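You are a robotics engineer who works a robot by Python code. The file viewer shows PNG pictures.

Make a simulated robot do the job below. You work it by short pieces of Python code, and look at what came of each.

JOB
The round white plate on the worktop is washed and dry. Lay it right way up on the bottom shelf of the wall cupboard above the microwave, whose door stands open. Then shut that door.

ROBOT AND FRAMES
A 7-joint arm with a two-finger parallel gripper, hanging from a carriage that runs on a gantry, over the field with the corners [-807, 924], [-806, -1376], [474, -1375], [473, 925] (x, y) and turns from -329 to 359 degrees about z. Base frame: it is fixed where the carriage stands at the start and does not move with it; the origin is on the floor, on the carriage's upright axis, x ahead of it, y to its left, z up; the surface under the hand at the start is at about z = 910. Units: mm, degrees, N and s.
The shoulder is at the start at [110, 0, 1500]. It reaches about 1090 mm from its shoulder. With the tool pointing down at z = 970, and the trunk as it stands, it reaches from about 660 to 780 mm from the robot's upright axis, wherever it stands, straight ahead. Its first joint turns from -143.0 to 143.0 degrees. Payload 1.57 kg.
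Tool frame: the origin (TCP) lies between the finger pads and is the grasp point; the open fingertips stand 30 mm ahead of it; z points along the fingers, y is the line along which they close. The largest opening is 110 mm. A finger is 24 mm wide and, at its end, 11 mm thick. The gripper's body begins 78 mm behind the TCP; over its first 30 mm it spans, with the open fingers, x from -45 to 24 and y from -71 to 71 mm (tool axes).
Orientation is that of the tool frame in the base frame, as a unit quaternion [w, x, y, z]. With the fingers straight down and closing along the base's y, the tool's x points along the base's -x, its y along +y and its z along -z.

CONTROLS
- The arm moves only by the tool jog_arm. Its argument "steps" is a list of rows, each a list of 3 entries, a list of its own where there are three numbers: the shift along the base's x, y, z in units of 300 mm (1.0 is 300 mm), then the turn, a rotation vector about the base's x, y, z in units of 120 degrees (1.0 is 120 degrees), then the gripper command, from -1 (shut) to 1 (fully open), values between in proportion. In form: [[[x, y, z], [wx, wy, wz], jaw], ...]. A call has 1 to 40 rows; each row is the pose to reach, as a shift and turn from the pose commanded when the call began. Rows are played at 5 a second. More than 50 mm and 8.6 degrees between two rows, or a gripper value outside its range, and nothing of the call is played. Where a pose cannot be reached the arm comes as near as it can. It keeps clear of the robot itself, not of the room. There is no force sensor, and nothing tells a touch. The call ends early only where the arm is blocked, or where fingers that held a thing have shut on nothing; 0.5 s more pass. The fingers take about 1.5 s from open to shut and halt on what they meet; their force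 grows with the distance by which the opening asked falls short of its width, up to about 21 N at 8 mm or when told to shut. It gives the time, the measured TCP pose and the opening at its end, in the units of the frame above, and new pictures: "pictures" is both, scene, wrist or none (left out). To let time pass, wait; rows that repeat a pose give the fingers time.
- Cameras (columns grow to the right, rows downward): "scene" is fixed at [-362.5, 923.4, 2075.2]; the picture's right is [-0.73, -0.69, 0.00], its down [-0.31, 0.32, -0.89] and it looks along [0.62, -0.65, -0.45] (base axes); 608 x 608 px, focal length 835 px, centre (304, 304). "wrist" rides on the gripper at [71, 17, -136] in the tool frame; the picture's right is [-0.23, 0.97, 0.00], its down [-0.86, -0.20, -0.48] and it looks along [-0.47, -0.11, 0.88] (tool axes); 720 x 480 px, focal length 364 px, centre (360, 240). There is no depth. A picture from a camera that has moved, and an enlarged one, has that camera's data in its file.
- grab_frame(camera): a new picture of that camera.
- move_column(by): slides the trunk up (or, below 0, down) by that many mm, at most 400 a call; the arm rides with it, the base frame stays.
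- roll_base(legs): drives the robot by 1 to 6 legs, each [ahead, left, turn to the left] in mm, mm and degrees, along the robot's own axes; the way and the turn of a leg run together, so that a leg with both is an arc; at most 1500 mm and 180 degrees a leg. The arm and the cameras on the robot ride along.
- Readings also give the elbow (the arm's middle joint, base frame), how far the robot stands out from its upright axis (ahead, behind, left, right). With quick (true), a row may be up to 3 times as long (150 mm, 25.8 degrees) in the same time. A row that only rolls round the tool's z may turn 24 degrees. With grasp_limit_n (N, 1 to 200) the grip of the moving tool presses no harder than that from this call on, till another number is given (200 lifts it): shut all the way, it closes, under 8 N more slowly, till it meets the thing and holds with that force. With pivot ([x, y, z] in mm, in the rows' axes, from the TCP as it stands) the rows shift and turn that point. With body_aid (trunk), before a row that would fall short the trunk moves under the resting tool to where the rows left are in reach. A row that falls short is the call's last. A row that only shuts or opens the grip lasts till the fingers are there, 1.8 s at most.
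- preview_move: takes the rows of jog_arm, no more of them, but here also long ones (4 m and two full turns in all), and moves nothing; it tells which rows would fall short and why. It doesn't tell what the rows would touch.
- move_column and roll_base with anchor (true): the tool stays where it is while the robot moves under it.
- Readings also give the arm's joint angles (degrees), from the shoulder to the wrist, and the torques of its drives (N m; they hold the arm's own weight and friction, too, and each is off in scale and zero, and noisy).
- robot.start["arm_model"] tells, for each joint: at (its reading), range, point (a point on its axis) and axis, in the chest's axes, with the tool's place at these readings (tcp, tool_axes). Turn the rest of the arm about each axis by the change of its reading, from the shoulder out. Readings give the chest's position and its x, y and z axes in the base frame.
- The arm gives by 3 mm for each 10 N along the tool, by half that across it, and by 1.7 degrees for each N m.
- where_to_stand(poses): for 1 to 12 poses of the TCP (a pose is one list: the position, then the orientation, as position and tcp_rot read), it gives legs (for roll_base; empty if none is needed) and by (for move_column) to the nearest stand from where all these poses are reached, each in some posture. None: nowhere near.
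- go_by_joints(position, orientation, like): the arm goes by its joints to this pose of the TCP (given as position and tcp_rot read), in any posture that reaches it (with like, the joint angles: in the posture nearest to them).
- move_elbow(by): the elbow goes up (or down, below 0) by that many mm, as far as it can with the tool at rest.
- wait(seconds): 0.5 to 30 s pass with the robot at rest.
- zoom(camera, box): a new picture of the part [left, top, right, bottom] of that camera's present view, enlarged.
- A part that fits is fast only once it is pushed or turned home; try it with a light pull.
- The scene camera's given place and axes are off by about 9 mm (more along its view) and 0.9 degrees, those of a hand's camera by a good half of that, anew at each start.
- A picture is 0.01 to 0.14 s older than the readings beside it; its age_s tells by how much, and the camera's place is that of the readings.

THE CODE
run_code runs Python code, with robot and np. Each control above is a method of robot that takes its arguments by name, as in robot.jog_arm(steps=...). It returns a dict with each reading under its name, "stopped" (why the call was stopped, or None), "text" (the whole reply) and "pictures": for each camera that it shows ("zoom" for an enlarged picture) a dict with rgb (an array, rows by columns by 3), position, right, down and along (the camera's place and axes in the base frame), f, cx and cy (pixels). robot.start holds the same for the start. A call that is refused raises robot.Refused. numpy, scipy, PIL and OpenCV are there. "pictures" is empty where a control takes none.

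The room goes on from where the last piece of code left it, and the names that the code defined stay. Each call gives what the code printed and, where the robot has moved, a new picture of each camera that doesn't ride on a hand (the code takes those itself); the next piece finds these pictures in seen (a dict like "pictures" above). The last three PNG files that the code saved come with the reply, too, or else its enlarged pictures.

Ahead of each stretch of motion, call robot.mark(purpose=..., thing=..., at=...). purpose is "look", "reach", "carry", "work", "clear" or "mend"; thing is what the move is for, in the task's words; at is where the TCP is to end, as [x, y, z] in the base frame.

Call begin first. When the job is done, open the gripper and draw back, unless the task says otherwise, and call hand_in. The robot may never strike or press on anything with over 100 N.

Request:
begin()

```text
The code runs in /workdir/runs/start0.
time: 0.0
position: [446.4, -482.4, 1000.0]
tcp_rot: [0.0, -0.001, 1.0, 0.001]
opening: 109.8
joint angles: [11.3, 17.2, 34.8, 12.7, 41.2, -39.3, -53.6]
joint torques: [0.17, 8.86, 10.18, 2.54, 0.01, -0.06, 0.01]
elbow: [320.8, -306.1, 1238.0]
trunk travel left (down, up): [-353.0, 242.0]
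robot x, y, heading: [0.8, 2.4, 0.1]
stands out: [512.0, 140.0, 111.0, 552.0]
chest position: [0.7, 0.6, 1413.9]
chest axes: [[1.0, 0.0, 0.0], [0.0, 1.0, 0.0], [0.0, 0.0, 1.0]]
at 0 s; pictures: scene
```

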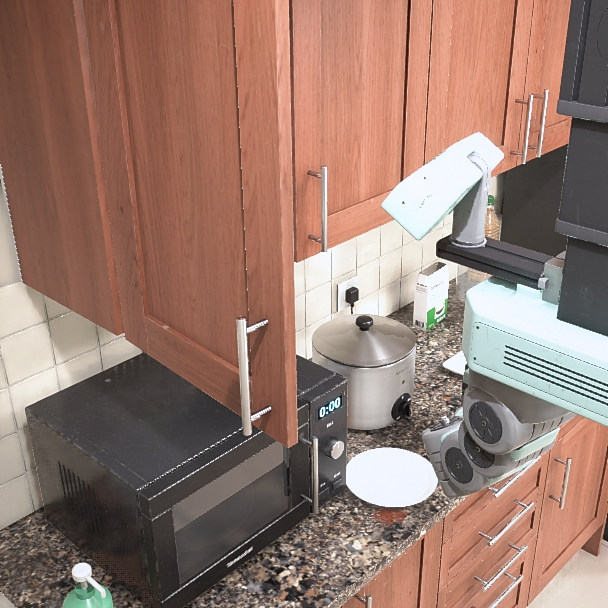

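```python
import json
from PIL import Image
s=robot.start
print({k:v for k,v in s.items() if k not in('pictures','text')})
r=robot.grab_frame(camera='wrist')
w0=r['pictures']['wrist']
print({k:v for k,v in w0.items() if k!='rgb'})
Image.fromarray(w0['rgb']).save('w0.png')
r=robot.grab_frame(camera='scene')
s0=r['pictures']['scene']
print({k:v for k,v in s0.items() if k!='rgb'})
Image.fromarray(s0['rgb']).resize((1216,1216),Image.LANCZOS).save('s0.png')
```

```text
{'stopped': None, 'time': 0.0, 'position': [446.4, -482.4, 1000.0], 'tcp_rot': [0.0, -0.001, 1.0, 0.001], 'opening': 109.8, 'joint angles': [11.3, 17.2, 34.8, 12.7, 41.2, -39.3, -53.6], 'joint torques': [0.17, 8.86, 10.18, 2.54, 0.01, -0.06, 0.01], 'elbow': [320.8, -306.1, 1238.0], 'trunk travel left (down, up)': [-353.0, 242.0], 'robot x, y, heading': [0.8, 2.4, 0.1], 'stands out': [512.0, 140.0, 111.0, 552.0], 'chest position': [0.7, 0.6, 1413.9], 'chest axes': [[1.0, 0.0, 0.0], [0.0, 1.0, 0.0], [0.0, 0.0, 1.0]], 'arm_model': {'at': [11.33, 17.21, 34.81, 12.67, 41.23, -39.34, -53.61], 'range': [[-141.0, 141.0], [-24.0, 37.0], [-36.0, 36.0], [-17.0, 37.0], [-164.0, 164.0], [-39.0, 39.0], [-172.0, 172.0]], 'point': [[110.0, 0.0, 85.0], [165.0, -11.0, -116.0], [248.9, -65.8, -189.6], [318.9, -308.2, -176.7], [353.1, -354.5, -146.1], [446.4, -481.2, -181.5], [446.4, -481.2, -241.5]], 'axis': [[0.0, 0.0, -1.0], [-0.5895, -2.9415, 0.0], [-1.2174, 0.244, -1.568], [-3.156, -0.7879, 2.3278], [0.5238, -0.7106, 0.4697], [-2.4149, -1.7799, 0.0005], [-0.0002, 0.0, -1.0]], 'slides': [False, False, False, False, False, False, False], 'tcp': [446.3, -481.2, -414.5], 'tool_axes': [[-1.0, -0.0001, 0.0002], [-0.0001, 1.0, 0.0], [-0.0002, 0.0, -1.0]]}}
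{'position': array([ 375.1, -465.1, 1134.4]), 'right': array([2.276e-01, 9.738e-01, 3.000e-04]), 'down': array([ 0.8547, -0.1999,  0.4791]), 'along': array([ 0.4666, -0.1087, -0.8778]), 'f': 363.5, 'cx': 360.0, 'cy': 240.0, 'age_s': 0.023}
{'position': array([-362.5,  923.4, 2075.2]), 'right': array([-0.7251, -0.6887,  0.    ]), 'down': array([-0.3076,  0.3238, -0.8947]), 'along': array([ 0.6162, -0.6487, -0.4466]), 'f': 835.2, 'cx': 304.0, 'cy': 304.0, 'age_s': 0.03}
at 0 s; pictures: w0.png, s0.png
```

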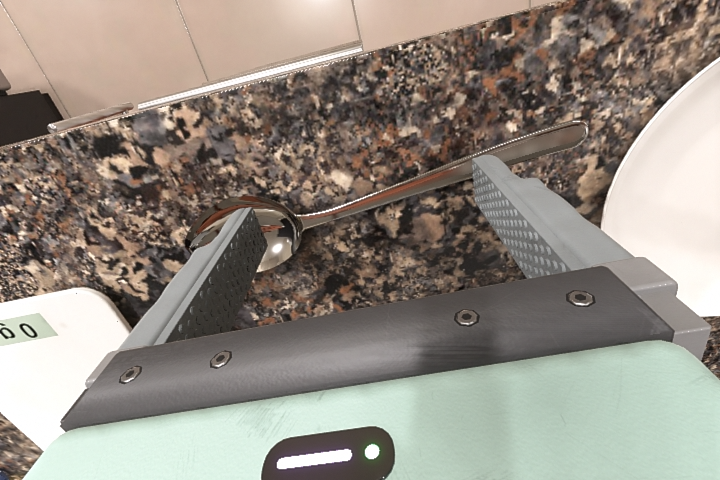

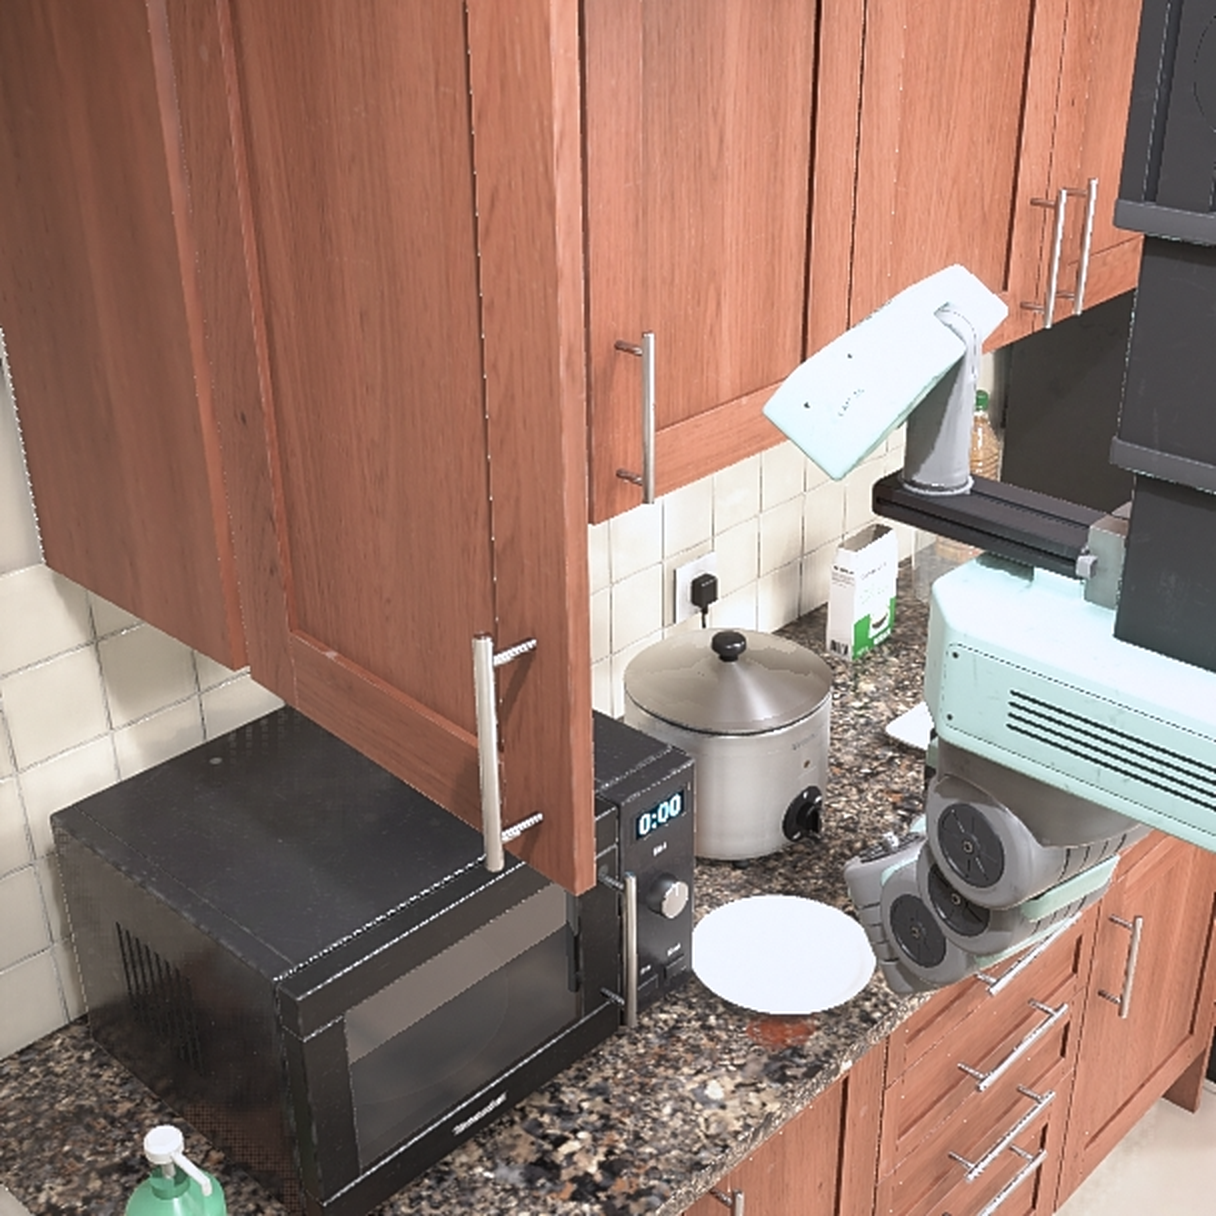

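```python
def ray(p,u,v):
    d=np.array(p['along'])+np.array(p['right'])*(u-p['cx'])/p['f']+np.array(p['down'])*(v-p['cy'])/p['f']
    return np.array(p['position'],float),d/np.linalg.norm(d)
def hit(p,u,v,val,ax=2):
    o,d=ray(p,u,v); return o+d*(val-o[ax])/d[ax]
def proj(p,P):
    q=np.array(P,float)-p['position']; z=q@p['along']
    return np.array([p['cx']+p['f']*(q@p['right'])/z,p['cy']+p['f']*(q@p['down'])/z]).T
np.set_printoptions(precision=1,suppress=True)
def zoom(cam,box,name):
    r=robot.zoom(camera=cam,box=box); p=r['pictures']['zoom']
    Image.fromarray(p['rgb']).save(name); print(name,p['rgb'].shape,p['f'],p['cx'],p['cy']); return p
z1=zoom('scene',[330,410,480,560],'z1.png')
z2=zoom('scene',[180,290,360,470],'z2.png')
z3=zoom('scene',[260,140,420,300],'z3.png')
```

```text
z1.png (608, 608, 3) 3385.5 -105.4 -429.7
z2.png (608, 608, 3) 2821.2 418.8 47.3
z3.png (608, 608, 3) 3173.9 167.2 623.2
at 0 s; pictures: z1.png, z2.png, z3.png
```

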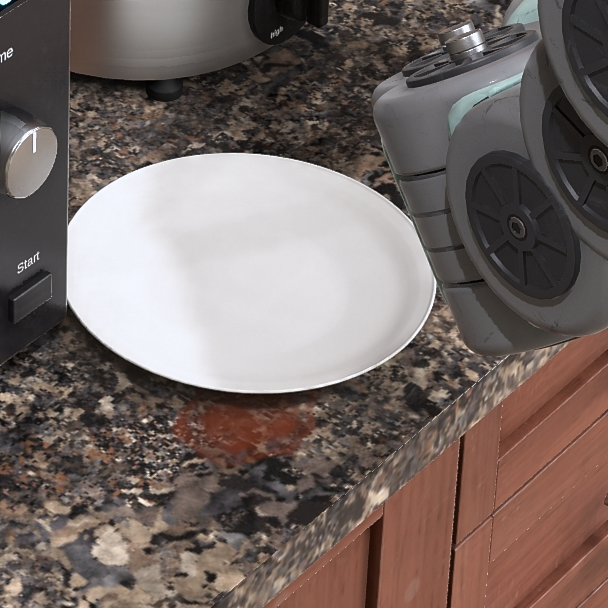

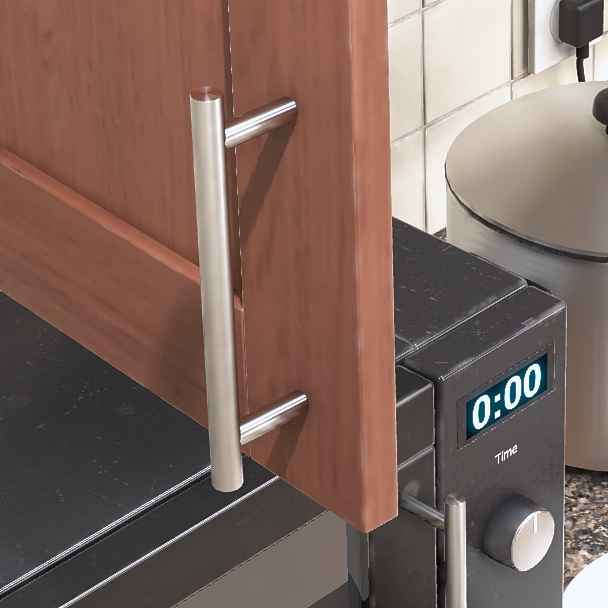

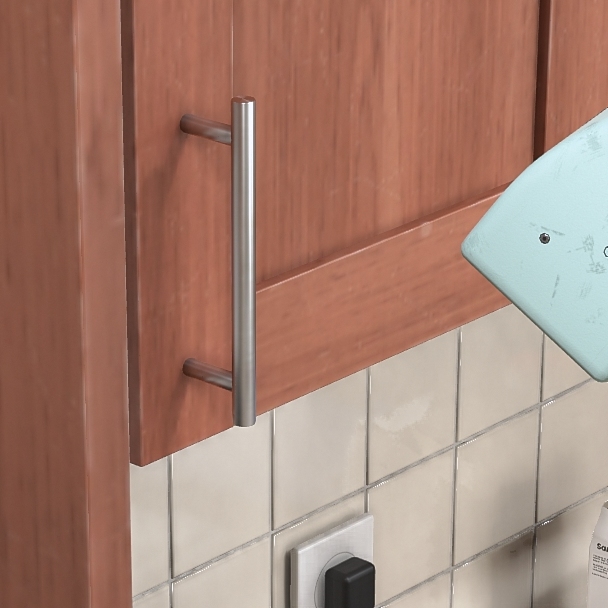

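```python
from scipy.optimize import least_squares
rimS=[(222,153),(300,160),(360,181),(410,220),(437,285),(410,345),(360,375),(270,392),(180,381),(110,350),(70,305),(70,222),(100,190),(160,161)]
rimW=[(719,58),(680,90),(640,132),(612,180),(602,215),(607,245)]
def circ(P):
    P=np.array(P)[:,:2]; A=np.c_[2*P,np.ones(len(P))]; s=np.linalg.lstsq(A,(P**2).sum(1),rcond=None)[0]
    r=np.sqrt(s[2]+s[0]**2+s[1]**2); return s[:2],r,np.std(np.linalg.norm(P-s[:2],axis=1))
for z in (915,925,935,945):
    print(z,circ([hit(z1,u,v,z) for u,v in rimS]),circ([hit(w0,u,v,z) for u,v in rimW]))
print('edge W',[hit(w0,u,v,910) for u,v in[(0,148),(300,68),(560,3)]])
print('edge S',[hit(z1,u,v,910) for u,v in[(215,603),(380,467),(508,357)]])
S=lambda u,v,val,ax=2:hit(s0,u/2,v/2,val,ax)
print('wall',S(0,1060,910),S(85,1017,910),S(826,605,910))
print('micro bottom',S(692,978,920),S(330,1216,920),S(90,1035,920))
for z in (1170,1190,1210): print('micro top',z,S(694,757,z),S(295,995,z),S(52,815,z),S(285,707,z))
for z in (1350,1400,1450,1500): print('cup bottom',z,S(45,565,z),S(232,670,z),S(250,668,z),S(252,680,z),S(578,896,z),S(594,888,z),S(594,524,z),S(1135,287,z))
print('spoon',hit(w0,245,235,915),hit(w0,585,130,915))
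```

```text
915 (array([ 516. , -279.4]), np.float64(103.1114104700119), np.float64(0.7508090638528034)) (array([ 509.5, -240.8]), np.float64(89.95757975362244), np.float64(0.7006041274316623))
925 (array([ 508.4, -269. ]), np.float64(102.22267223117362), np.float64(0.7443376876775135)) (array([ 503.4, -251. ]), np.float64(85.85741659256382), np.float64(0.6686713960081737))
935 (array([ 500.8, -258.7]), np.float64(101.3339339923329), np.float64(0.7378663115021702)) (array([ 497.3, -261.2]), np.float64(81.7572534315056), np.float64(0.6367386645846702))
945 (array([ 493.3, -248.3]), np.float64(100.44519575349499), np.float64(0.7313949353268755)) (array([ 491.2, -271.4]), np.float64(77.6570902704462), np.float64(0.6048059331611534))
edge W [array([ 380.7, -694.7,  910. ]), array([ 380.1, -500.6,  910. ]), array([ 381.6, -360. ,  910. ])]
edge S [array([372.3, -72.7, 910. ]), array([ 371.8, -204.5,  910. ]), array([ 373.4, -319.7,  910. ])]
wall [985.7 398.2 910. ] [981.7 304.1 910. ] [ 1004.7 -1012.1   910. ]
micro bottom [ 554.1 -172.4  920. ] [572.3 300.8 920. ] [941.7 320.6 920. ]
micro top 1170 [ 585.7 -203.4 1170. ] [ 580.   307.9 1170. ] [ 968.1  307.4 1170. ] [ 974.9   24.2 1170. ]
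micro top 1190 [ 564.8 -178.5 1190. ] [ 559.1  321.5 1190. ] [ 938.7  321.1 1190. ] [ 945.4   44.  1190. ]
micro top 1210 [ 543.8 -153.6 1210. ] [ 538.3  335.1 1210. ] [ 909.3  334.7 1210. ] [ 915.8   63.9 1210. ]
cup bottom 1350 [1124.5  195.9 1350. ] [ 798.3  195.4 1350. ] [ 789.6  181.9 1350. ] [ 769.7  194.  1350. ] [ 332.9  222.8 1350. ] [ 331.3  207.8 1350. ] [ 789.1 -267.  1350. ] [  816.5 -1527.3  1350. ]
cup bottom 1400 [1022.   246.1 1400. ] [ 718.3  245.6 1400. ] [ 710.2  233.1 1400. ] [ 691.7  244.3 1400. ] [ 285.   271.1 1400. ] [ 283.4  257.2 1400. ] [ 709.7 -184.9 1400. ] [  735.2 -1358.4  1400. ]
cup bottom 1450 [ 919.4  296.2 1450. ] [ 638.2  295.8 1450. ] [ 630.7  284.2 1450. ] [ 613.6  294.6 1450. ] [ 237.   319.4 1450. ] [ 235.6  306.5 1450. ] [ 630.3 -102.8 1450. ] [  653.9 -1189.4  1450. ]
cup bottom 1500 [ 816.9  346.4 1500. ] [ 558.2  346.  1500. ] [ 551.3  335.3 1500. ] [ 535.5  344.9 1500. ] [ 189.1  367.7 1500. ] [ 187.8  355.8 1500. ] [ 550.9  -20.8 1500. ] [  572.7 -1020.4  1500. ]
spoon [ 470.1 -567.8  915. ] [ 449.9 -346.1  915. ]
at 0 s; pictures: none, as the robot has not moved
```

```python
zw=zoom('wrist',[460,20,720,340],'zw.png')
z4=zoom('scene',[360,110,608,358],'z4.png')
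z5=zoom('scene',[340,430,445,535],'z5.png')
print('head',S(765,410,0,1),S(835,478,0,1),S(958,265,0,1),S(1005,310,0,1),S(875,500,0,1))
from scipy.spatial.transform import Rotation as Rot
AM=robot.start['arm_model']
def fk(q,pts=False):
    R=np.eye(3); t=np.zeros(3); P=[]
    for i in range(7):
        a=np.array(AM['axis'][i]); p=np.array(AM['point'][i]); P.append(R@p+t)
        Ri=Rot.from_rotvec(a*np.radians(q[i]-AM['at'][i])).as_matrix()
        t=R@(p-Ri@p)+t; R=R@Ri
    T=R@np.array(AM['tcp'])+t; RT=R@np.array(AM['tool_axes']).T
    return (T,RT,np.array(P)) if pts else (T,RT)
T,RT,P=fk([0]*7,True); print(T,np.round(RT,2).tolist(),P)
```

```text
zw.png (480, 720, 3) 545.2 180.0 330.0
z4.png (608, 608, 3) 2047.7 -137.3 475.6
z5.png (608, 608, 3) 4836.4 -208.5 -729.6
head [ 355.4    0.  1656.9] [ 289.1    0.  1621.7] [ 204.1    0.  1792.8] [ 166.8    0.  1770.7] [ 253.5   -0.  1614.8]
[ 143.3  -37.3 -894. ] [[-1.0, -0.0, 0.0], [-0.0, 1.0, -0.0], [-0.0, -0.0, -1.0]] [[ 110.     0.    85. ]
 [ 166.1    0.  -116. ]
 [ 166.1  -37.2 -234.6]
 [ 248.4  -37.3 -473.5]
 [ 248.4  -37.2 -538.7]
 [ 143.3  -37.3 -661. ]
 [ 143.3  -37.3 -721. ]]
at 0 s; pictures: zw.png, z4.png, z5.png
```

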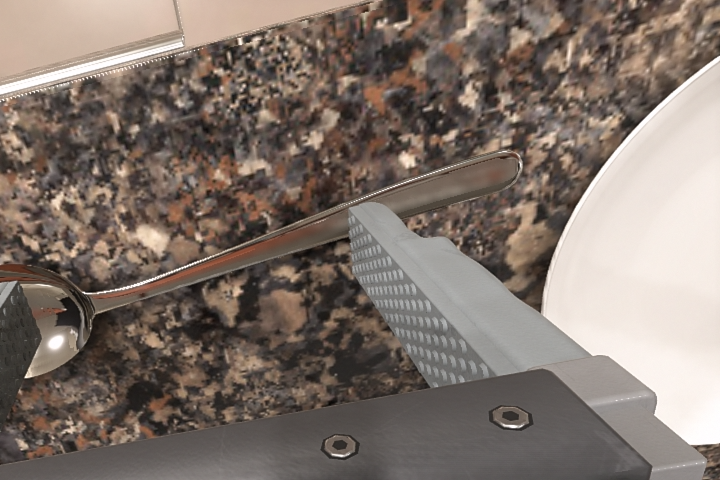

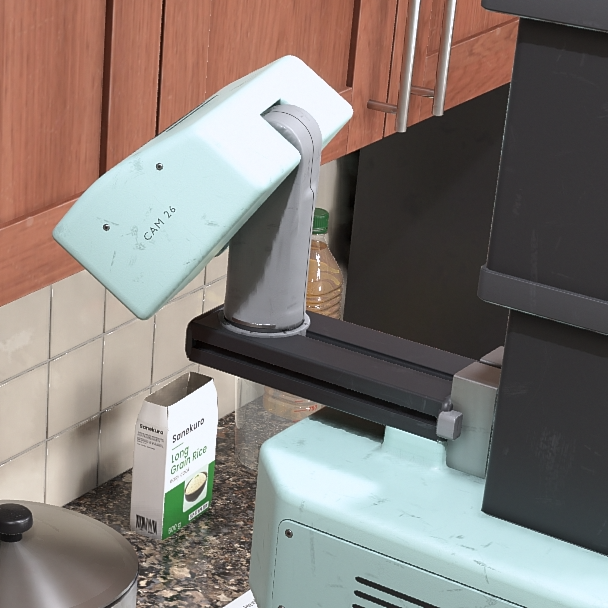

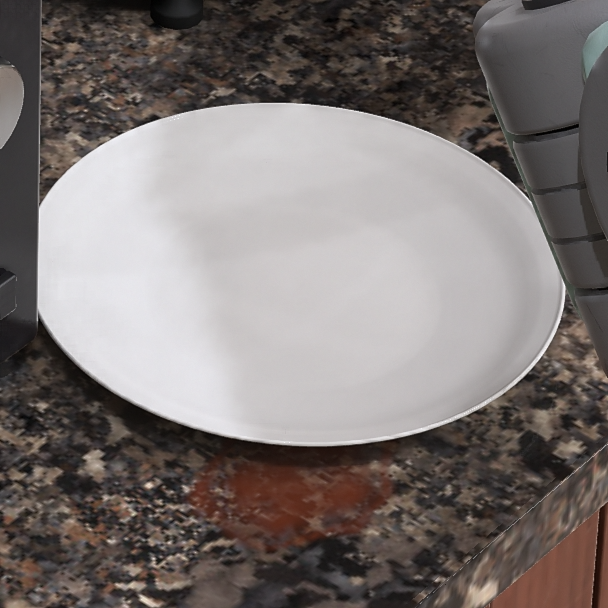

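```python
def Rq(q): return Rot.from_quat([q[1],q[2],q[3],q[0]])
def qR(R):
    x,y,z,w=R.as_quat(); return [float(w),float(x),float(y),float(z)]
p0=np.array(s['position']);R0=Rq(s['tcp_rot'])
for u,v in [(350,205),(380,202),(400,215),(412,238),(445,237),(490,270),(530,305),(590,355),(490,375)]:
    print(R0.inv().apply(hit(zw,u,v,p0[0]-12,0)-p0),end=' ')
print()
def ori(pitch,yaw=0,up=1):
    B=np.array([[0,up,0],[0,0,up],[1,0,0]],float).T
    return Rot.from_euler('z',yaw,degrees=True)*Rot.from_euler('y',pitch,degrees=True)*Rot.from_matrix(B)
lo,hi=np.array(AM['range']).T; mult=np.linalg.norm(AM['axis'],axis=1)
def ik(p,R,q0,chest,w=0.02):
    def f(q):
        T,RT=fk(q); return np.r_[T+chest-p,300*(Rot.from_matrix(RT)*R.inv()).as_rotvec(),w*(q-q0)*mult]
    r=least_squares(f,np.clip(q0,lo+.01,hi-.01),bounds=(lo,hi)); return r.x,np.linalg.norm(r.fun[:6])
from scipy.spatial.transform import Slerp
def follow(q,pa,Ra,pb,Rb,chest,n=12):
    sl=Slerp([0,1],Rot.concatenate([Ra,Rb])); e=0
    for t in np.linspace(0,1,n+1)[1:]:
        q,er=ik(pa+(np.array(pb)-pa)*t,sl(t),q,chest); e=max(e,er)
    return q,e
q0=np.array(s['joint angles'])
for b in [(-130,0),(-130,60),(-200,0),(-200,100),(-300,0)]:
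  for up in (1,-1):
    ch=np.array([b[0],b[1],1413.9]); pa=p0+[b[0],b[1],0]
    q,e=follow(q0,pa,R0,[330,-245,935],ori(12,0,up),ch)
    print(b,up,q,round(e,1),'elbow',fk(q,True)[2][3]+ch)
print(robot.where_to_stand(poses=[[400,-245,930]+qR(ori(20)),[760,45,1460]+qR(ori(20))])['text'])
```

```text
[11.9 59.  37.1] [11.9 67.4 33.8] [11.9 68.5 19.2] [11.9 65.3  1.3] [11.9 72.1 -2.4] [ 11.9  72.5 -24.3] [ 11.9  71.8 -41.2] [ 11.9  71.3 -59.3] [ 11.9  55.6 -59.7] 
(-130, 0) 1 [ 44.1  -3.1  26.   26.3 118.7 -11.4  19. ] 6.9 elbow [-108.7 -227.8 1022.2]
(-130, 0) -1 [ 22.4  -9.7  28.9  34.8  -3.2  -7.5 -37.5] 19.2 elbow [-103.4 -224.6 1043.1]
(-130, 60) 1 [ 47.7  -1.1  24.5  22.5 125.9 -16.    6.4] 3.4 elbow [ -98.7 -176.8 1018.4]
(-130, 60) -1 [ 29.1  -5.8  36.   31.3  37.2  -2.9 -61.1] 6.6 elbow [ -81.2 -208.5 1089.7]
(-200, 0) 1 [ 29.8  -1.9  27.1  24.2 119.2  -8.7  21.7] 3.2 elbow [-106.9 -256.2 1032.5]
(-200, 0) -1 [ 18.   -5.9  27.9  33.7  12.5  -9.3 -49. ] 7.0 elbow [-107.2 -241.4 1032.1]
(-200, 100) 1 [ 36.6   1.3  24.4  17.6 131.3 -16.8  -1.9] 0.0 elbow [ -93.4 -167.4 1027.8]
(-200, 100) -1 [ 12.2  -6.1  32.4  26.8  -3.1  -1.3 -25.4] 3.3 elbow [ -79.4 -161.3 1062.6]
(-300, 0) 1 [ 17.1   1.1  25.1  20.  118.6  -8.7  18.3] 0.0 elbow [-107.1 -256.4 1031.8]
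(-300, 0) -1 [  7.7  -1.7  26.8  29.7  21.4  -9.4 -56.4] 4.5 elbow [-107.5 -242.8 1031.2]
legs: []
by: 0.0
at 0 s; pictures: scene
```

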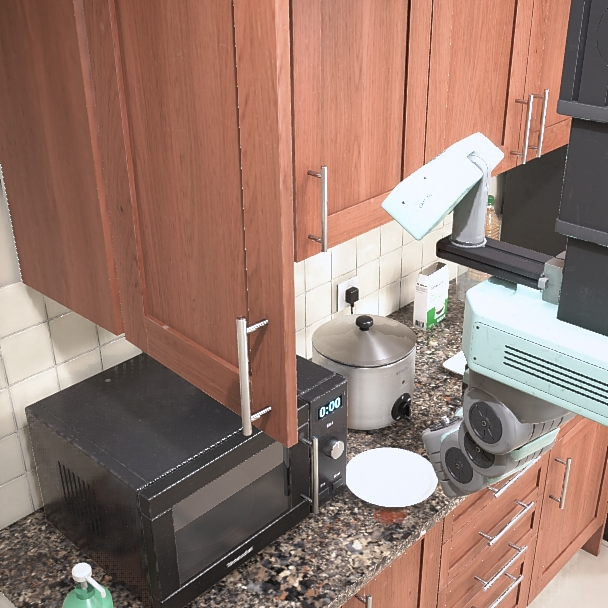

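```python
cmd={'p':p0.copy(),'R':R0,'jaw':1.0}
J=lambda mm: mm/55-1
def rows_for(way,step=40,ang=7,start=None,ease=False):
    """way: list of (p,R,jaw); straight pieces"""
    st=start or cmd
    pa,Ra,ja=st['p'],st['R'],st['jaw']; rows=[]
    for pb,Rb,jb in way:
        pb=np.array(pb,float)
        n=int(max(1,np.ceil(np.linalg.norm(pb-pa)/step),np.ceil(np.degrees((Rb*Ra.inv()).magnitude())/ang)))
        sl=Slerp([0,1],Rot.concatenate([Ra,Rb]))
        for t in np.linspace(0,1,n+1)[1:]:
            rows.append([((pa+(pb-pa)*t-st['p'])/300).tolist(),(np.degrees((sl(t)*st['R'].inv()).as_rotvec())/120).tolist(),float(ja+(jb-ja)*t)])
        pa,Ra,ja=pb,Rb,jb
    return rows
for b in [(0,0),(-130,0),(-200,0),(-300,0)]:
    o=np.array([b[0],b[1],0])
    rows=rows_for([(np.array([330,-245,940])-o,ori(12),0),(np.array([400,-245,930])-o,ori(20),0)])
    r=robot.preview_move(steps=rows); print(b,len(rows),r['text'],'\n')
print(r.keys())
```

```text
(0, 0) 19 would fall short: row 1, 2, 3, 4 (row 1: joint 3, 6 at its end (1 is at the shoulder); short by 7.0 mm and 2.0 degrees; another posture of the arm reaches the last pose; with body_aid the robot looks for a place from which the rows are in reach) 

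(-130, 0) 19 every row is in reach 

(-200, 0) 19 every row is in reach 

(-300, 0) 19 every row is in reach 

dict_keys(['stopped', 'text', 'every row is in reach', 'pictures'])
at 0 s; pictures: scene
```

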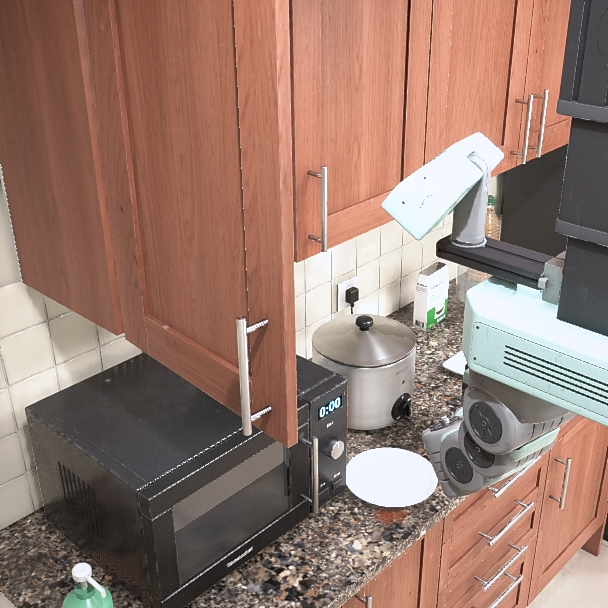

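```python
def long_rows(way):
    return [[((np.array(p)-cmd['p'])/300).tolist(),(np.degrees((R*cmd['R'].inv()).as_rotvec())/120).tolist(),0] for p,R in way]
for b in [(-130,0),(-130,50),(-160,50),(-110,50)]:
    o=np.array([b[0],b[1],0]); o2=o+[0,0,230]
    W=[([330,-245,940],ori(12),o),([400,-245,930],ori(20),o),([350,-245,990],ori(20),o),([420,45,1480],ori(20),o2),([750,45,1480],ori(20),o2),([750,45,1450],ori(20),o2),([600,45,1480],ori(20),o2),
       ([220,200,1480],ori(20),o2),([220,350,1480],ori(20,-30),o2),([320,300,1480],ori(20,-40),o2),([420,0,1480],ori(20,-20),o2),([640,-110,1480],ori(20,0),o2)]
    r=robot.preview_move(steps=long_rows([(np.array(p)-oo,R) for p,R,oo in W])); print(b,r['text'])
    q=q0;pa=p0;Ra=R0
    for p,R,oo in W:
        pb=np.array(p)-oo; q,e=follow(q,pa,Ra,pb,R,np.array([0,0,1413.9])); pa,Ra=pb,R
        print('  ',p,q,round(e,1),fk(q,True)[2][3]+oo+[0,0,1413.9])
```

```text
(-130, 0) would fall short: row 4, 5, 6, 7, 8, 9, 10, 11, 12 (row 4: joint 4 at its end (1 is at the shoulder); short by 340.0 mm and 0.0 degrees; another posture of the arm reaches the last pose; with body_aid the robot looks for a place from which the rows are in reach)
   [330, -245, 940] [ 43.5  -3.1  26.9  26.6 119.2 -10.9  20.6] 7.5 [-108.7 -233.2 1028.8]
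   [400, -245, 930] [ 18.1  -4.4  36.   22.2 140.4  -6.5  16.3] 0.0 [ -14.5 -280.  1091.8]
   [350, -245, 990] [ 27.4  -6.5  36.   23.7 164.   -7.  -10.2] 28.4 [ -80.5 -266.5 1089. ]
   [420, 45, 1480] [  -0.7   16.6  -20.    35.8  139.    37.1 -123.6] 110.9 [ 318.2  120.3 1396. ]
   [750, 45, 1480] [  0.4  19.4  -5.3  11.5 162.6  11.8 -77.9] 0.0 [ 380.1    4.2 1412.2]
   [750, 45, 1450] [  0.1  18.2  -5.   11.7 162.   10.8 -77.4] 0.0 [ 372.4    3.5 1390.6]
   [600, 45, 1480] [  1.5  15.1 -12.4  23.2 157.2  22.7 -92.4] 0.0 [ 333.8   53.8 1350.2]
   [220, 200, 1480] [-59.2   9.  -32.6  37.   82.9  18.4 -96.6] 62.8 [ -57.   288.7 1370.3]
   [220, 350, 1480] [-57.2  14.8 -23.1  25.7  58.5  31.8 -54.3] 49.3 [  36.1  337.  1383.1]
   [320, 300, 1480] [-42.3  15.8 -21.   23.9  66.4  32.4 -52.3] 0.0 [ 140.9  312.5 1387.5]
   [420, 0, 1480] [  -2.6   10.1  -32.    34.4  117.5   22.4 -119.6] 0.0 [ 212.1  187.9 1376.9]
   [640, -110, 1480] [  35.2   14.1  -26.2   16.6  158.    16.  -107.8] 0.0 [ 308.7  -46.1 1387.9]
(-130, 50) would fall short: row 4, 5, 6, 7, 8, 9, 10, 11, 12 (row 4: joint 4 at its end (1 is at the shoulder); short by 302.0 mm and 0.0 degrees; another posture of the arm reaches the last pose; with body_aid the robot looks for a place from which the rows are in reach)
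   [330, -245, 940] [ 47.3  -1.4  25.2  23.5 125.  -15.    9.7] 4.8 [-102.3 -187.2 1021.9]
   [400, -245, 930] [ 26.5  -1.2  33.2  21.8 125.8 -10.8  24.4] 0.0 [ -22.2 -234.9 1078.9]
   [350, -245, 990] [ 46.7   2.8  31.   34.4  77.1 -15.4  89.6] 2.0 [ -83.6 -244.6 1081.7]
   [420, 45, 1480] [ -2.5  29.5  36.   37.  114.  -39.  161. ] 134.2 [ 241.6 -203.4 1605.4]
   [750, 45, 1480] [-28.3  17.7  29.1  24.6  30.3 -28.1 111.2] 98.7 [ 359.2  -18.7 1447.4]
   [750, 45, 1450] [-27.8  16.4  28.6  24.8  29.1 -27.2 113.3] 0.0 [ 354.   -22.3 1428. ]
   [600, 45, 1480] [-16.   17.1  36.   37.   56.1 -35.6 147.9] 1.0 [ 300.5 -133.2 1471.4]
   [220, 200, 1480] [-13.1  37.   36.   37.  145.  -39.  172. ] 227.9 [ 240.7 -160.8 1673.7]
   [220, 350, 1480] [ -95.4   17.2   -6.9   27.  -128.9  -39.   111.7] 378.4 [ -75.4  428.7 1375.1]
   [320, 300, 1480] [ -80.    17.4   -5.3   26.9 -121.   -38.7  111.7] 0.0 [  40.3  431.1 1376.4]
   [420, 0, 1480] [ -15.5   26.4  -36.    37.  -118.8  -27.8   42.4] 77.0 [ 180.7  302.5 1572.2]
   [640, -110, 1480] [ 38.5  15.4 -32.4  29.8 -27.1 -33.7  50.2] 74.0 [ 304.4   20.7 1435.2]
(-160, 50) would fall short: row 4, 5, 8, 9, 10, 11, 12 (row 4: joint 4 at its end (1 is at the shoulder); short by 288.0 mm and 0.0 degrees; another posture of the arm reaches the last pose; with body_aid the robot looks for a place from which the rows are in reach)
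   [330, -245, 940] [ 42.   -0.9  25.2  22.8 124.6 -14.   10.6] 2.7 [-104.8 -198.6 1023.6]
   [400, -245, 930] [ 21.8  -0.6  32.9  20.6 125.4 -10.6  24.5] 0.0 [ -22.1 -236.  1079.3]
   [350, -245, 990] [ 42.4   3.1  29.7  33.9  72.  -16.1  92.3] 4.4 [ -83.9 -247.9 1074. ]
   [420, 45, 1480] [ -5.3  27.2  36.   37.  103.5 -39.  157.6] 114.9 [ 231.8 -189.4 1580.9]
   [750, 45, 1480] [-28.3  19.6  25.6  21.5  24.7 -26.2 102.8] 84.5 [ 344.8    9.  1458.6]
   [750, 45, 1450] [-27.9  18.2  25.3  21.7  24.3 -25.2 104.8] 0.0 [ 340.2    5.3 1439. ]
   [600, 45, 1480] [-17.6  16.3  33.5  35.1  48.  -35.  139.5] 0.0 [ 284.9 -113.4 1450.6]
   [220, 200, 1480] [-12.9  37.   36.   37.  143.4 -39.  172. ] 212.9 [ 210.  -161.7 1673.7]
   [220, 350, 1480] [ -93.5   17.2   -4.4   27.3 -123.3  -39.   109.9] 349.4 [ -72.9  434.8 1372.8]
   [320, 300, 1480] [ -78.    17.5   -3.1   26.6 -114.7  -39.   112.2] 0.0 [  41.9  427.5 1375.7]
   [420, 0, 1480] [ -12.1   24.5  -36.    37.  -110.3  -27.7   43.2] 66.4 [ 168.4  291.1 1552. ]
   [640, -110, 1480] [ 39.4  16.4 -29.7  27.3 -21.2 -31.8  57.9] 58.1 [ 282.4   -5.6 1433. ]
(-110, 50) would fall short: row 4, 5, 6, 7, 8, 9, 10, 11, 12 (row 4: joint 4 at its end (1 is at the shoulder); short by 308.0 mm and 0.0 degrees; another posture of the arm reaches the last pose; with body_aid the robot looks for a place from which the rows are in reach)
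   [330, -245, 940] [ 50.9  -1.7  25.2  23.8 125.4 -15.9   8.8] 6.0 [ -99.7 -178.2 1020.8]
   [400, -245, 930] [ 29.9  -1.5  33.2  22.5 125.8 -11.   24.1] 0.0 [ -22.4 -232.5 1077.9]
   [350, -245, 990] [ 48.5   2.4  33.1  34.4  81.3 -14.1  87.9] 0.9 [ -82.4 -243.3 1095.5]
   [420, 45, 1480] [ -0.8  31.2  36.   37.  121.  -39.  163.7] 141.2 [ 246.4 -211.1 1622.4]
   [750, 45, 1480] [-27.4  16.9  30.8  26.5  33.5 -29.3 116.6] 106.9 [ 369.4  -37.2 1444.2]
   [750, 45, 1450] [-26.9  15.5  30.3  26.7  31.8 -28.3 118.7] 0.0 [ 364.   -40.4 1424.7]
   [600, 45, 1480] [-14.9  18.   36.   37.   60.8 -36.1 148.3] 17.3 [ 319.5 -138.5 1481.8]
   [220, 200, 1480] [-13.2  37.   36.   37.  146.2 -39.  172. ] 239.1 [ 261.2 -160.3 1673.7]
   [220, 350, 1480] [-30.3  28.   36.   37.  112.1 -39.  172. ] 402.1 [ 354.6  -48.9 1589.6]
   [320, 300, 1480] [ -82.8   17.3   -5.    27.1 -123.5  -38.9  110.7] 399.6 [  44.   432.7 1374.2]
   [420, 0, 1480] [ -17.7   27.7  -36.    37.  -124.6  -27.8   41.6] 97.1 [ 186.9  309.2 1586.8]
   [640, -110, 1480] [ 37.3  15.1 -33.8  31.6 -31.  -35.   45.1] 83.5 [ 320.5   36.8 1439.3]
at 0 s; pictures: scene
```

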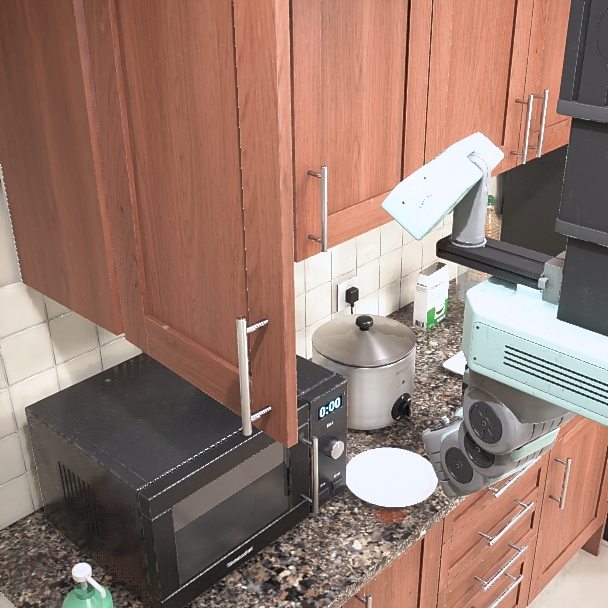

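```python
for b in [(-230,0),(-280,0),(-280,50)]:
  for up in (1,-1):
    o=np.array([b[0],b[1],0]); o2=o+[0,0,230]; o3=np.array([-110,b[1],230])
    W=[([330,-245,940],ori(12,0,up),o),([400,-245,930],ori(20,0,up),o),([370,-245,980],ori(20,0,up),o),([420,-100,1380],ori(20,0,up),o2),([440,45,1480],ori(20,0,up),o2),([750,45,1480],ori(20,0,up),o3),([750,45,1450],ori(20,0,up),o3),([600,45,1480],ori(20,0,up),o3)]
    r=robot.preview_move(steps=long_rows([(np.array(p)-oo,R) for p,R,oo in W])); print(b,up,r['text'])
    q=q0;pa=p0;Ra=R0
    for p,R,oo in W:
        pb=np.array(p)-oo; q,e=follow(q,pa,Ra,pb,R,np.array([0,0,1413.9])); pa,Ra=pb,R
        print('  ',p,q,round(e,1),fk(q,True)[2][3]+oo+[0,0,1413.9])
```

```text
(-230, 0) 1 would fall short: row 4, 5, 6, 8 (row 4: joint 4 at its end (1 is at the shoulder); short by 68.0 mm and 0.0 degrees; the last pose is in reach with the trunk moved by -100.0 mm; with body_aid the robot looks for a place from which the rows are in reach)
   [330, -245, 940] [ 24.2  -1.3  28.1  23.3 120.   -7.9  23.3] 1.8 [-105.4 -264.7 1041.2]
   [400, -245, 930] [  4.   -1.3  35.6  18.8 127.2  -7.   31.1] 0.0 [ -13.4 -271.5 1097.5]
   [370, -245, 980] [  6.9  -4.2  36.   18.7 164.   -7.   -4.5] 22.1 [ -58.1 -273.8 1092.1]
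   [420, -100, 1380] [ -7.   -1.4  36.   24.6 164.    5.2  -2. ] 110.9 [  35.  -247.5 1329.9]
   [440, 45, 1480] [ -0.3  14.6 -13.9  27.3 154.7  27.1 -98.9] 136.6 [ 223.6   75.9 1347. ]
   [750, 45, 1480] [  0.6  18.6  -6.1  13.4 162.5  13.5 -79.8] 0.0 [ 393.7    9.1 1398.3]
   [750, 45, 1450] [  0.4  17.4  -5.8  13.6 162.1  12.5 -79.4] 0.0 [ 384.9    8.6 1376.3]
   [600, 45, 1480] [  0.5  14.9 -12.4  24.7 157.   24.2 -94.1] 0.0 [ 351.    60.  1347.4]
(-230, 0) -1 would fall short: row 4, 5, 6, 8 (row 4: joint 4 at its end (1 is at the shoulder); short by 68.0 mm and 0.0 degrees; the last pose is in reach with the trunk moved by -100.0 mm; with body_aid the robot looks for a place from which the rows are in reach)
   [330, -245, 940] [ 18.5  -3.6  27.2  33.   23.9 -10.2 -58.8] 6.6 [-109.  -247.4 1029.1]
   [400, -245, 930] [  7.2  -1.1  30.7  30.2  30.9 -12.3 -56. ] 0.0 [ -27.2 -260.7 1060.7]
   [370, -245, 980] [ 15.6  -0.2  33.7  34.3  34.1 -15.3 -49.2] 0.0 [ -58.4 -284.8 1086.7]
   [420, -100, 1380] [  4.6  12.6  36.   37.   62.4 -27.3 -38.7] 56.2 [  96.8 -282.8 1426.1]
   [440, 45, 1480] [-20.9  19.9  36.   37.   66.4 -39.  -28.6] 63.8 [ 220.7 -152.8 1501.4]
   [750, 45, 1480] [-34.2  16.6  31.2  26.3  28.6 -29.8 -60.7] 37.7 [ 375.1  -46.3 1443.4]
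   [750, 45, 1450] [-33.7  15.2  30.7  26.6  26.9 -29.  -58.3] 0.0 [ 370.   -50.3 1423.9]
   [600, 45, 1480] [-23.3  17.6  36.   37.   55.2 -38.2 -30.2] 18.4 [ 342.6 -140.2 1476.9]
(-280, 0) 1 would fall short: row 5, 8 (row 5: joint 4 at its end (1 is at the shoulder); short by 132.0 mm and 0.0 degrees; the last pose is in reach with the trunk moved by -100.0 mm; with body_aid the robot looks for a place from which the rows are in reach)
   [330, -245, 940] [ 17.9   0.3  27.   21.1 119.5  -8.1  21.6] 0.0 [-105.9 -263.  1040. ]
   [400, -245, 930] [  0.1   1.3  33.2  16.4 121.9  -8.6  29.7] 0.0 [ -18.4 -256.4 1089.2]
   [370, -245, 980] [  2.8  -1.   36.   17.  145.   -8.4  13.9] 21.2 [ -55.1 -270.3 1101.4]
   [420, -100, 1380] [-12.4  -0.1  36.   21.3 164.    2.7  -1.7] 109.4 [  20.7 -228.8 1335. ]
   [440, 45, 1480] [  0.8  15.  -12.2  24.  157.4  23.5 -93.1] 137.8 [ 182.9   56.4 1348.5]
   [750, 45, 1480] [  0.6  18.6  -6.1  13.4 162.6  13.5 -79.8] 0.0 [ 393.7    9.1 1398.2]
   [750, 45, 1450] [  0.3  17.4  -5.8  13.6 162.2  12.5 -79.4] 0.0 [ 384.9    8.6 1376.3]
   [600, 45, 1480] [  0.5  14.9 -12.4  24.7 157.1  24.2 -94.1] 0.0 [ 351.2   59.9 1347.3]
(-280, 0) -1 would fall short: row 5, 8 (row 5: joint 4 at its end (1 is at the shoulder); short by 132.0 mm and 0.0 degrees; the last pose is in reach with the trunk moved by -100.0 mm; with body_aid the robot looks for a place from which the rows are in reach)
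   [330, -245, 940] [ 11.1  -2.2  26.9  31.   22.  -10.  -56.7] 5.3 [-108.7 -246.6 1030.6]
   [400, -245, 930] [ -2.9  -0.3  32.8  26.4  33.3 -10.2 -54.9] 0.0 [ -22.2 -247.7 1079.5]
   [370, -245, 980] [  6.3   0.3  35.1  31.2  33.9 -13.9 -47.8] 0.0 [ -57.9 -275.8 1099.5]
   [420, -100, 1380] [ -2.1  10.8  36.   37.   49.5 -28.2 -35. ] 16.3 [  68.4 -255.8 1409.7]
   [440, 45, 1480] [-23.6  17.1  36.   37.   53.1 -37.8 -30.5] 23.0 [ 172.  -139.2 1471.7]
   [750, 45, 1480] [-34.2  16.6  31.3  26.3  28.7 -29.8 -60.6] 0.1 [ 375.   -46.4 1443.5]
   [750, 45, 1450] [-33.7  15.2  30.8  26.6  27.  -29.  -58.3] 0.0 [ 370.   -50.3 1424.1]
   [600, 45, 1480] [-23.3  17.6  36.   37.   55.2 -38.2 -30.2] 18.4 [ 342.6 -140.2 1476.9]
(-280, 50) 1 would fall short: row 5, 8 (row 5: joint 3, 4 at its end (1 is at the shoulder); short by 78.0 mm and 0.0 degrees; the last pose is in reach with the trunk moved by 100.0 mm; with body_aid the robot looks for a place from which the rows are in reach)
   [330, -245, 940] [ 24.5   2.   24.   18.1 125.6 -12.5   6.3] 0.0 [-106.7 -214.6 1029.5]
   [400, -245, 930] [  8.9   4.   28.9  14.4 121.  -12.5  16.9] 0.0 [ -21.9 -215.4 1074. ]
   [370, -245, 980] [ 11.3   3.4  36.   23.7  85.  -10.7  77.3] 0.2 [ -54.4 -242.9 1123. ]
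   [420, -100, 1380] [  5.2  11.   34.9  37.   51.9 -27.1 140.9] 0.0 [  40.2 -231.6 1404.4]
   [440, 45, 1480] [-15.5  17.5  36.   37.   58.3 -35.9 148.1] 14.0 [ 150.1 -135.7 1476.3]
   [750, 45, 1480] [-27.5  16.9  30.9  26.4  33.7 -29.2 116.7] 0.0 [ 369.1  -37.2 1444.7]
   [750, 45, 1450] [-27.   15.4  30.4  26.7  32.  -28.3 118.8] 0.0 [ 363.7  -40.4 1425.3]
   [600, 45, 1480] [-14.9  18.   36.   37.   60.8 -36.1 148.3] 17.3 [ 319.5 -138.5 1481.8]
(-280, 50) -1 would fall short: row 5, 8 (row 5: joint 3, 4 at its end (1 is at the shoulder); short by 78.0 mm and 0.0 degrees; the last pose is in reach with the trunk moved by 100.0 mm; with body_aid the robot looks for a place from which the rows are in reach)
   [330, -245, 940] [  8.7  -1.9  33.   27.   36.9  -5.2 -60.7] 3.4 [ -93.1 -220.1 1075.1]
   [400, -245, 930] [-19.   -5.2  36.   20.2  -2.3  -3.1  -9.8] 0.0 [  -4.6 -172.7 1090.5]
   [370, -245, 980] [-14.9  -8.4  36.   21.2 -51.8  -3.7  39.9] 0.0 [ -55.5 -193.2 1088.8]
   [420, -100, 1380] [ -11.5    1.9   36.    22.6 -131.8    9.5  115.3] 0.0 [  36.9 -177.8 1344.8]
   [440, 45, 1480] [ -29.2    9.2   36.    23.2 -143.    19.3  123.8] 0.0 [ 149.6  -74.3 1395.8]
   [750, 45, 1480] [ -36.6   15.3   27.7   11.8 -145.5   11.6   91.9] 0.0 [ 377.    38.5 1410. ]
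   [750, 45, 1450] [ -35.8   13.8   27.2   12.1 -145.5   10.6   94.2] 0.0 [ 369.1   31.1 1389. ]
   [600, 45, 1480] [ -28.3    9.3   35.8   24.  -143.6   20.   125. ] 0.0 [ 318.6  -78.3 1395.1]
at 0 s; pictures: scene
```

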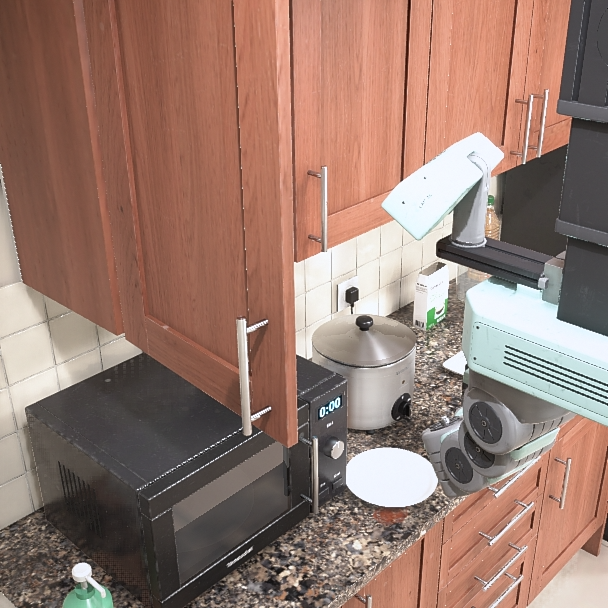

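```python
def rel(p,R,st,cur=(0,0,0,0)):
    # pose at stand st=(x,y,heading,column) expressed as if robot stood at cur
    A=Rot.from_euler('z',cur[2]-st[2],degrees=True)
    return A.apply(np.array(p,float)-[st[0],st[1],st[3]])+[cur[0],cur[1],cur[3]],A*R
up=-1
for b in [(-360,-130,30),(-340,-130,30),(-340,-80,28),(-320,-180,35),(-380,-80,30)]:
    o=b+(0,);o2=b+(230,);o3=(-150,b[1],b[2],230)
    W=[([330,-245,940],ori(12,0,up),o),([400,-245,930],ori(20,0,up),o),([370,-245,980],ori(20,0,up),o),([420,-100,1380],ori(20,0,up),o2),([440,45,1480],ori(20,0,up),o2),([750,45,1480],ori(20,0,up),o3),([750,45,1450],ori(20,0,up),o3),([650,45,1480],ori(20,0,up),o3)]
    r=robot.preview_move(steps=long_rows([rel(*w) for w in W])); print(b,up,r['text'])
    q=q0;pa=p0;Ra=R0
    for w in W:
        pb,R=rel(*w); q,e=follow(q,pa,Ra,pb,R,np.array([0,0,1413.9])); pa,Ra=pb,R
        print('  ',w[0],q,round(e,1))
# reach straight ahead
for x in (950,1000,1050,1100):
    r=robot.preview_move(steps=long_rows([([700,-245,940],ori(12,0,up)),([850,-50,1220],ori(20,0,up)),([x,0,1220],ori(20,0,up))])); print(x,r['text'])
```

```text
(-360, -130, 30) -1 every row is in reach
   [330, -245, 940] [ 21.3  -1.   23.6  28.7   1.5 -12.4 -42.9] 2.1
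   [400, -245, 930] [  7.7   1.9  31.7  21.4  26.2 -10.  -50.4] 0.0
   [370, -245, 980] [ 15.4   0.9  34.4  27.6  22.9 -14.9 -38.7] 0.0
   [420, -100, 1380] [  7.1   9.7  36.   31.7  35.3 -27.5 -39.8] 0.0
   [440, 45, 1480] [-13.9  14.8  36.   28.9  29.1 -32.8 -46.9] 0.0
   [750, 45, 1480] [-14.1  20.7  24.9  18.8   9.3 -24.9 -73.3] 0.0
   [750, 45, 1450] [-13.8  19.3  24.8  19.    9.4 -24.1 -70.6] 0.0
   [650, 45, 1480] [-12.9  15.   34.7  29.2  27.7 -33.2 -47.9] 0.0
(-340, -130, 30) -1 every row is in reach
   [330, -245, 940] [ 23.1  -1.9  23.4  29.9  -0.  -13.  -42.1] 3.2
   [400, -245, 930] [ 11.7   0.9  30.4  24.2  19.4 -11.8 -45. ] 0.0
   [370, -245, 980] [ 18.6   0.3  33.9  29.4  20.5 -16.  -36.8] 0.0
   [420, -100, 1380] [  9.5   9.6  36.   33.5  36.  -28.8 -36.4] 0.0
   [440, 45, 1480] [-11.8  14.7  36.   30.8  31.2 -34.4 -43.1] 0.0
   [750, 45, 1480] [-13.6  20.7  24.5  19.    8.9 -25.1 -73.3] 0.0
   [750, 45, 1450] [-13.3  19.3  24.4  19.2   9.  -24.3 -70.6] 0.0
   [650, 45, 1480] [-12.2  15.2  33.8  29.4  26.6 -33.5 -48.7] 0.0
(-340, -80, 28) -1 would fall short: row 2 (row 2: joint 3 at its end (1 is at the shoulder); short by 22.0 mm and 3.0 degrees; another posture of the arm reaches the last pose; with body_aid the robot looks for a place from which the rows are in reach)
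   [330, -245, 940] [ 26.6  -0.7  25.8  28.3  13.3 -10.4 -50.1] 2.0
   [400, -245, 930] [ -6.8  -3.5  36.   17.1   5.2  -4.4 -14. ] 0.2
   [370, -245, 980] [ -8.1  -9.9  36.   16.6 -62.4  -5.3  63. ] 0.0
   [420, -100, 1380] [  -0.6    3.2   36.    18.  -134.9    8.8  116.5] 0.0
   [440, 45, 1480] [ -18.    10.4   36.    16.2 -146.7   15.1  117.1] 0.0
   [750, 45, 1480] [ -13.2   20.    22.6    5.5 -159.6    6.6   90.4] 0.0
   [750, 45, 1450] [ -13.    18.6   22.4    5.7 -158.3    5.8   91.8] 0.0
   [650, 45, 1480] [ -18.2   11.8   33.9   14.7 -148.7   14.1  111.9] 0.0
(-320, -180, 35) -1 every row is in reach
   [330, -245, 940] [ 21.7  -3.8  22.   31.5 -12.1 -15.4 -34. ] 5.0
   [400, -245, 930] [ 14.6  -0.6  28.6  27.2   7.  -15.2 -34.8] 0.0
   [370, -245, 980] [ 20.6  -1.1  33.1  31.8  11.8 -19.1 -29. ] 0.0
   [420, -100, 1380] [ 10.3   9.3  36.   34.9  33.2 -31.3 -31.4] 0.0
   [440, 45, 1480] [-12.4  14.4  36.   31.1  27.3 -35.9 -41.2] 0.0
   [750, 45, 1480] [-10.7  22.3  20.9  16.9  -0.6 -23.6 -73.4] 0.0
   [750, 45, 1450] [-10.6  20.9  20.9  17.1  -0.2 -22.9 -70.9] 0.0
   [650, 45, 1480] [-13.   15.5  32.1  28.   18.8 -33.4 -51.5] 0.0
(-380, -80, 30) -1 every row is in reach
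   [330, -245, 940] [ 22.9   1.   27.2  24.8  19.4  -8.4 -53.8] 0.0
   [400, -245, 930] [  6.    8.9  21.2   7.5 -51.8   4.5  -3.3] 0.1
   [370, -245, 980] [-14.7   4.5  33.    3.8 -27.4   7.5  -0.8] 0.0
   [420, -100, 1380] [-28.   23.1  36.   -4.3 -65.4   6.7 -11. ] 0.0
   [440, 45, 1480] [-40.6  33.3  33.6  -5.6 -84.1  -2.2 -13.3] 0.0
   [750, 45, 1480] [ -8.2  30.8  12.5  -5.7 -92.2  -4.3   5.9] 0.0
   [750, 45, 1450] [-11.   29.1  14.6  -4.5 -88.8  -3.6   4.1] 0.0
   [650, 45, 1480] [-43.6  37.   36.   -5.2 -66.5  -3.3 -41.8] 0.5
950 every row is in reach
1000 every row is in reach
1050 every row is in reach
1100 would fall short: row 3 (row 3: the arm can't take that pose from this posture; short by 40.0 mm and 0.0 degrees; no clear posture reaches the last pose from here; with body_aid the robot looks for a place from which the rows are in reach)
at 0 s; pictures: scene
```

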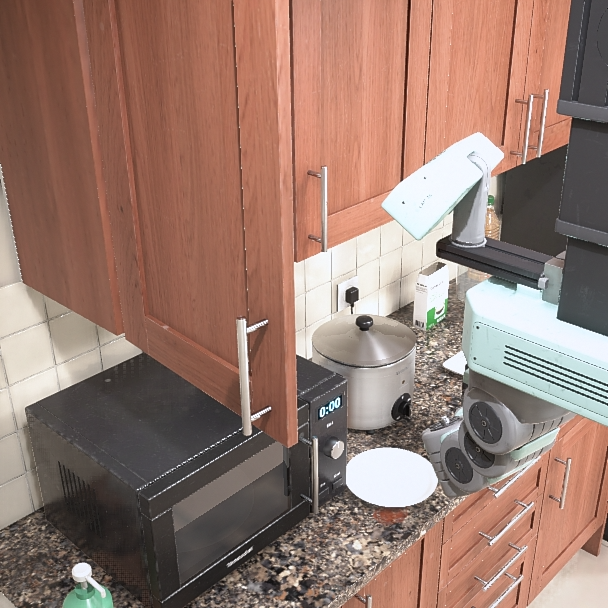

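```python
def show(r):
    print({k:r[k] for k in ('stopped','time','position','tcp_rot','opening','joint angles','joint torques','elbow','trunk travel left (down, up)','robot x, y, heading','stands out','chest position') if k in r})
def sync(r):
    cmd['p']=np.array(r['position'],float); cmd['R']=Rq(r['tcp_rot'])
def grab(cam,name,scale=1):
    p=robot.grab_frame(camera=cam)['pictures'][cam]; im=Image.fromarray(p['rgb'])
    if scale!=1: im=im.resize((im.width*scale,im.height*scale),Image.LANCZOS)
    im.save(name); return p
robot.mark(purpose='reach',thing='round white plate',at=[287,-344,1000])
r=robot.roll_base(legs=[[-373,-59,30]]); show(r); sync(r)
w1=grab('wrist','w1.png',2)
```

```text
{'stopped': None, 'time': 2.2, 'position': [289.0, -346.2, 999.1], 'tcp_rot': [-0.001, -0.258, 0.966, 0.0], 'opening': 109.8, 'joint angles': [11.3, 17.2, 34.8, 12.7, 41.3, -39.3, -53.6], 'joint torques': [-0.46, 9.78, 9.25, 3.83, 0.17, 0.14, -0.02], 'elbow': [90.7, -259.2, 1234.6], 'trunk travel left (down, up)': [-353.0, 242.0], 'robot x, y, heading': [-336.3, -150.2, 29.9], 'stands out': [511.0, 141.0, 111.0, 552.0], 'chest position': [-337.6, -151.6, 1415.0]}
at 2 s; pictures: scene, w1.png
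```

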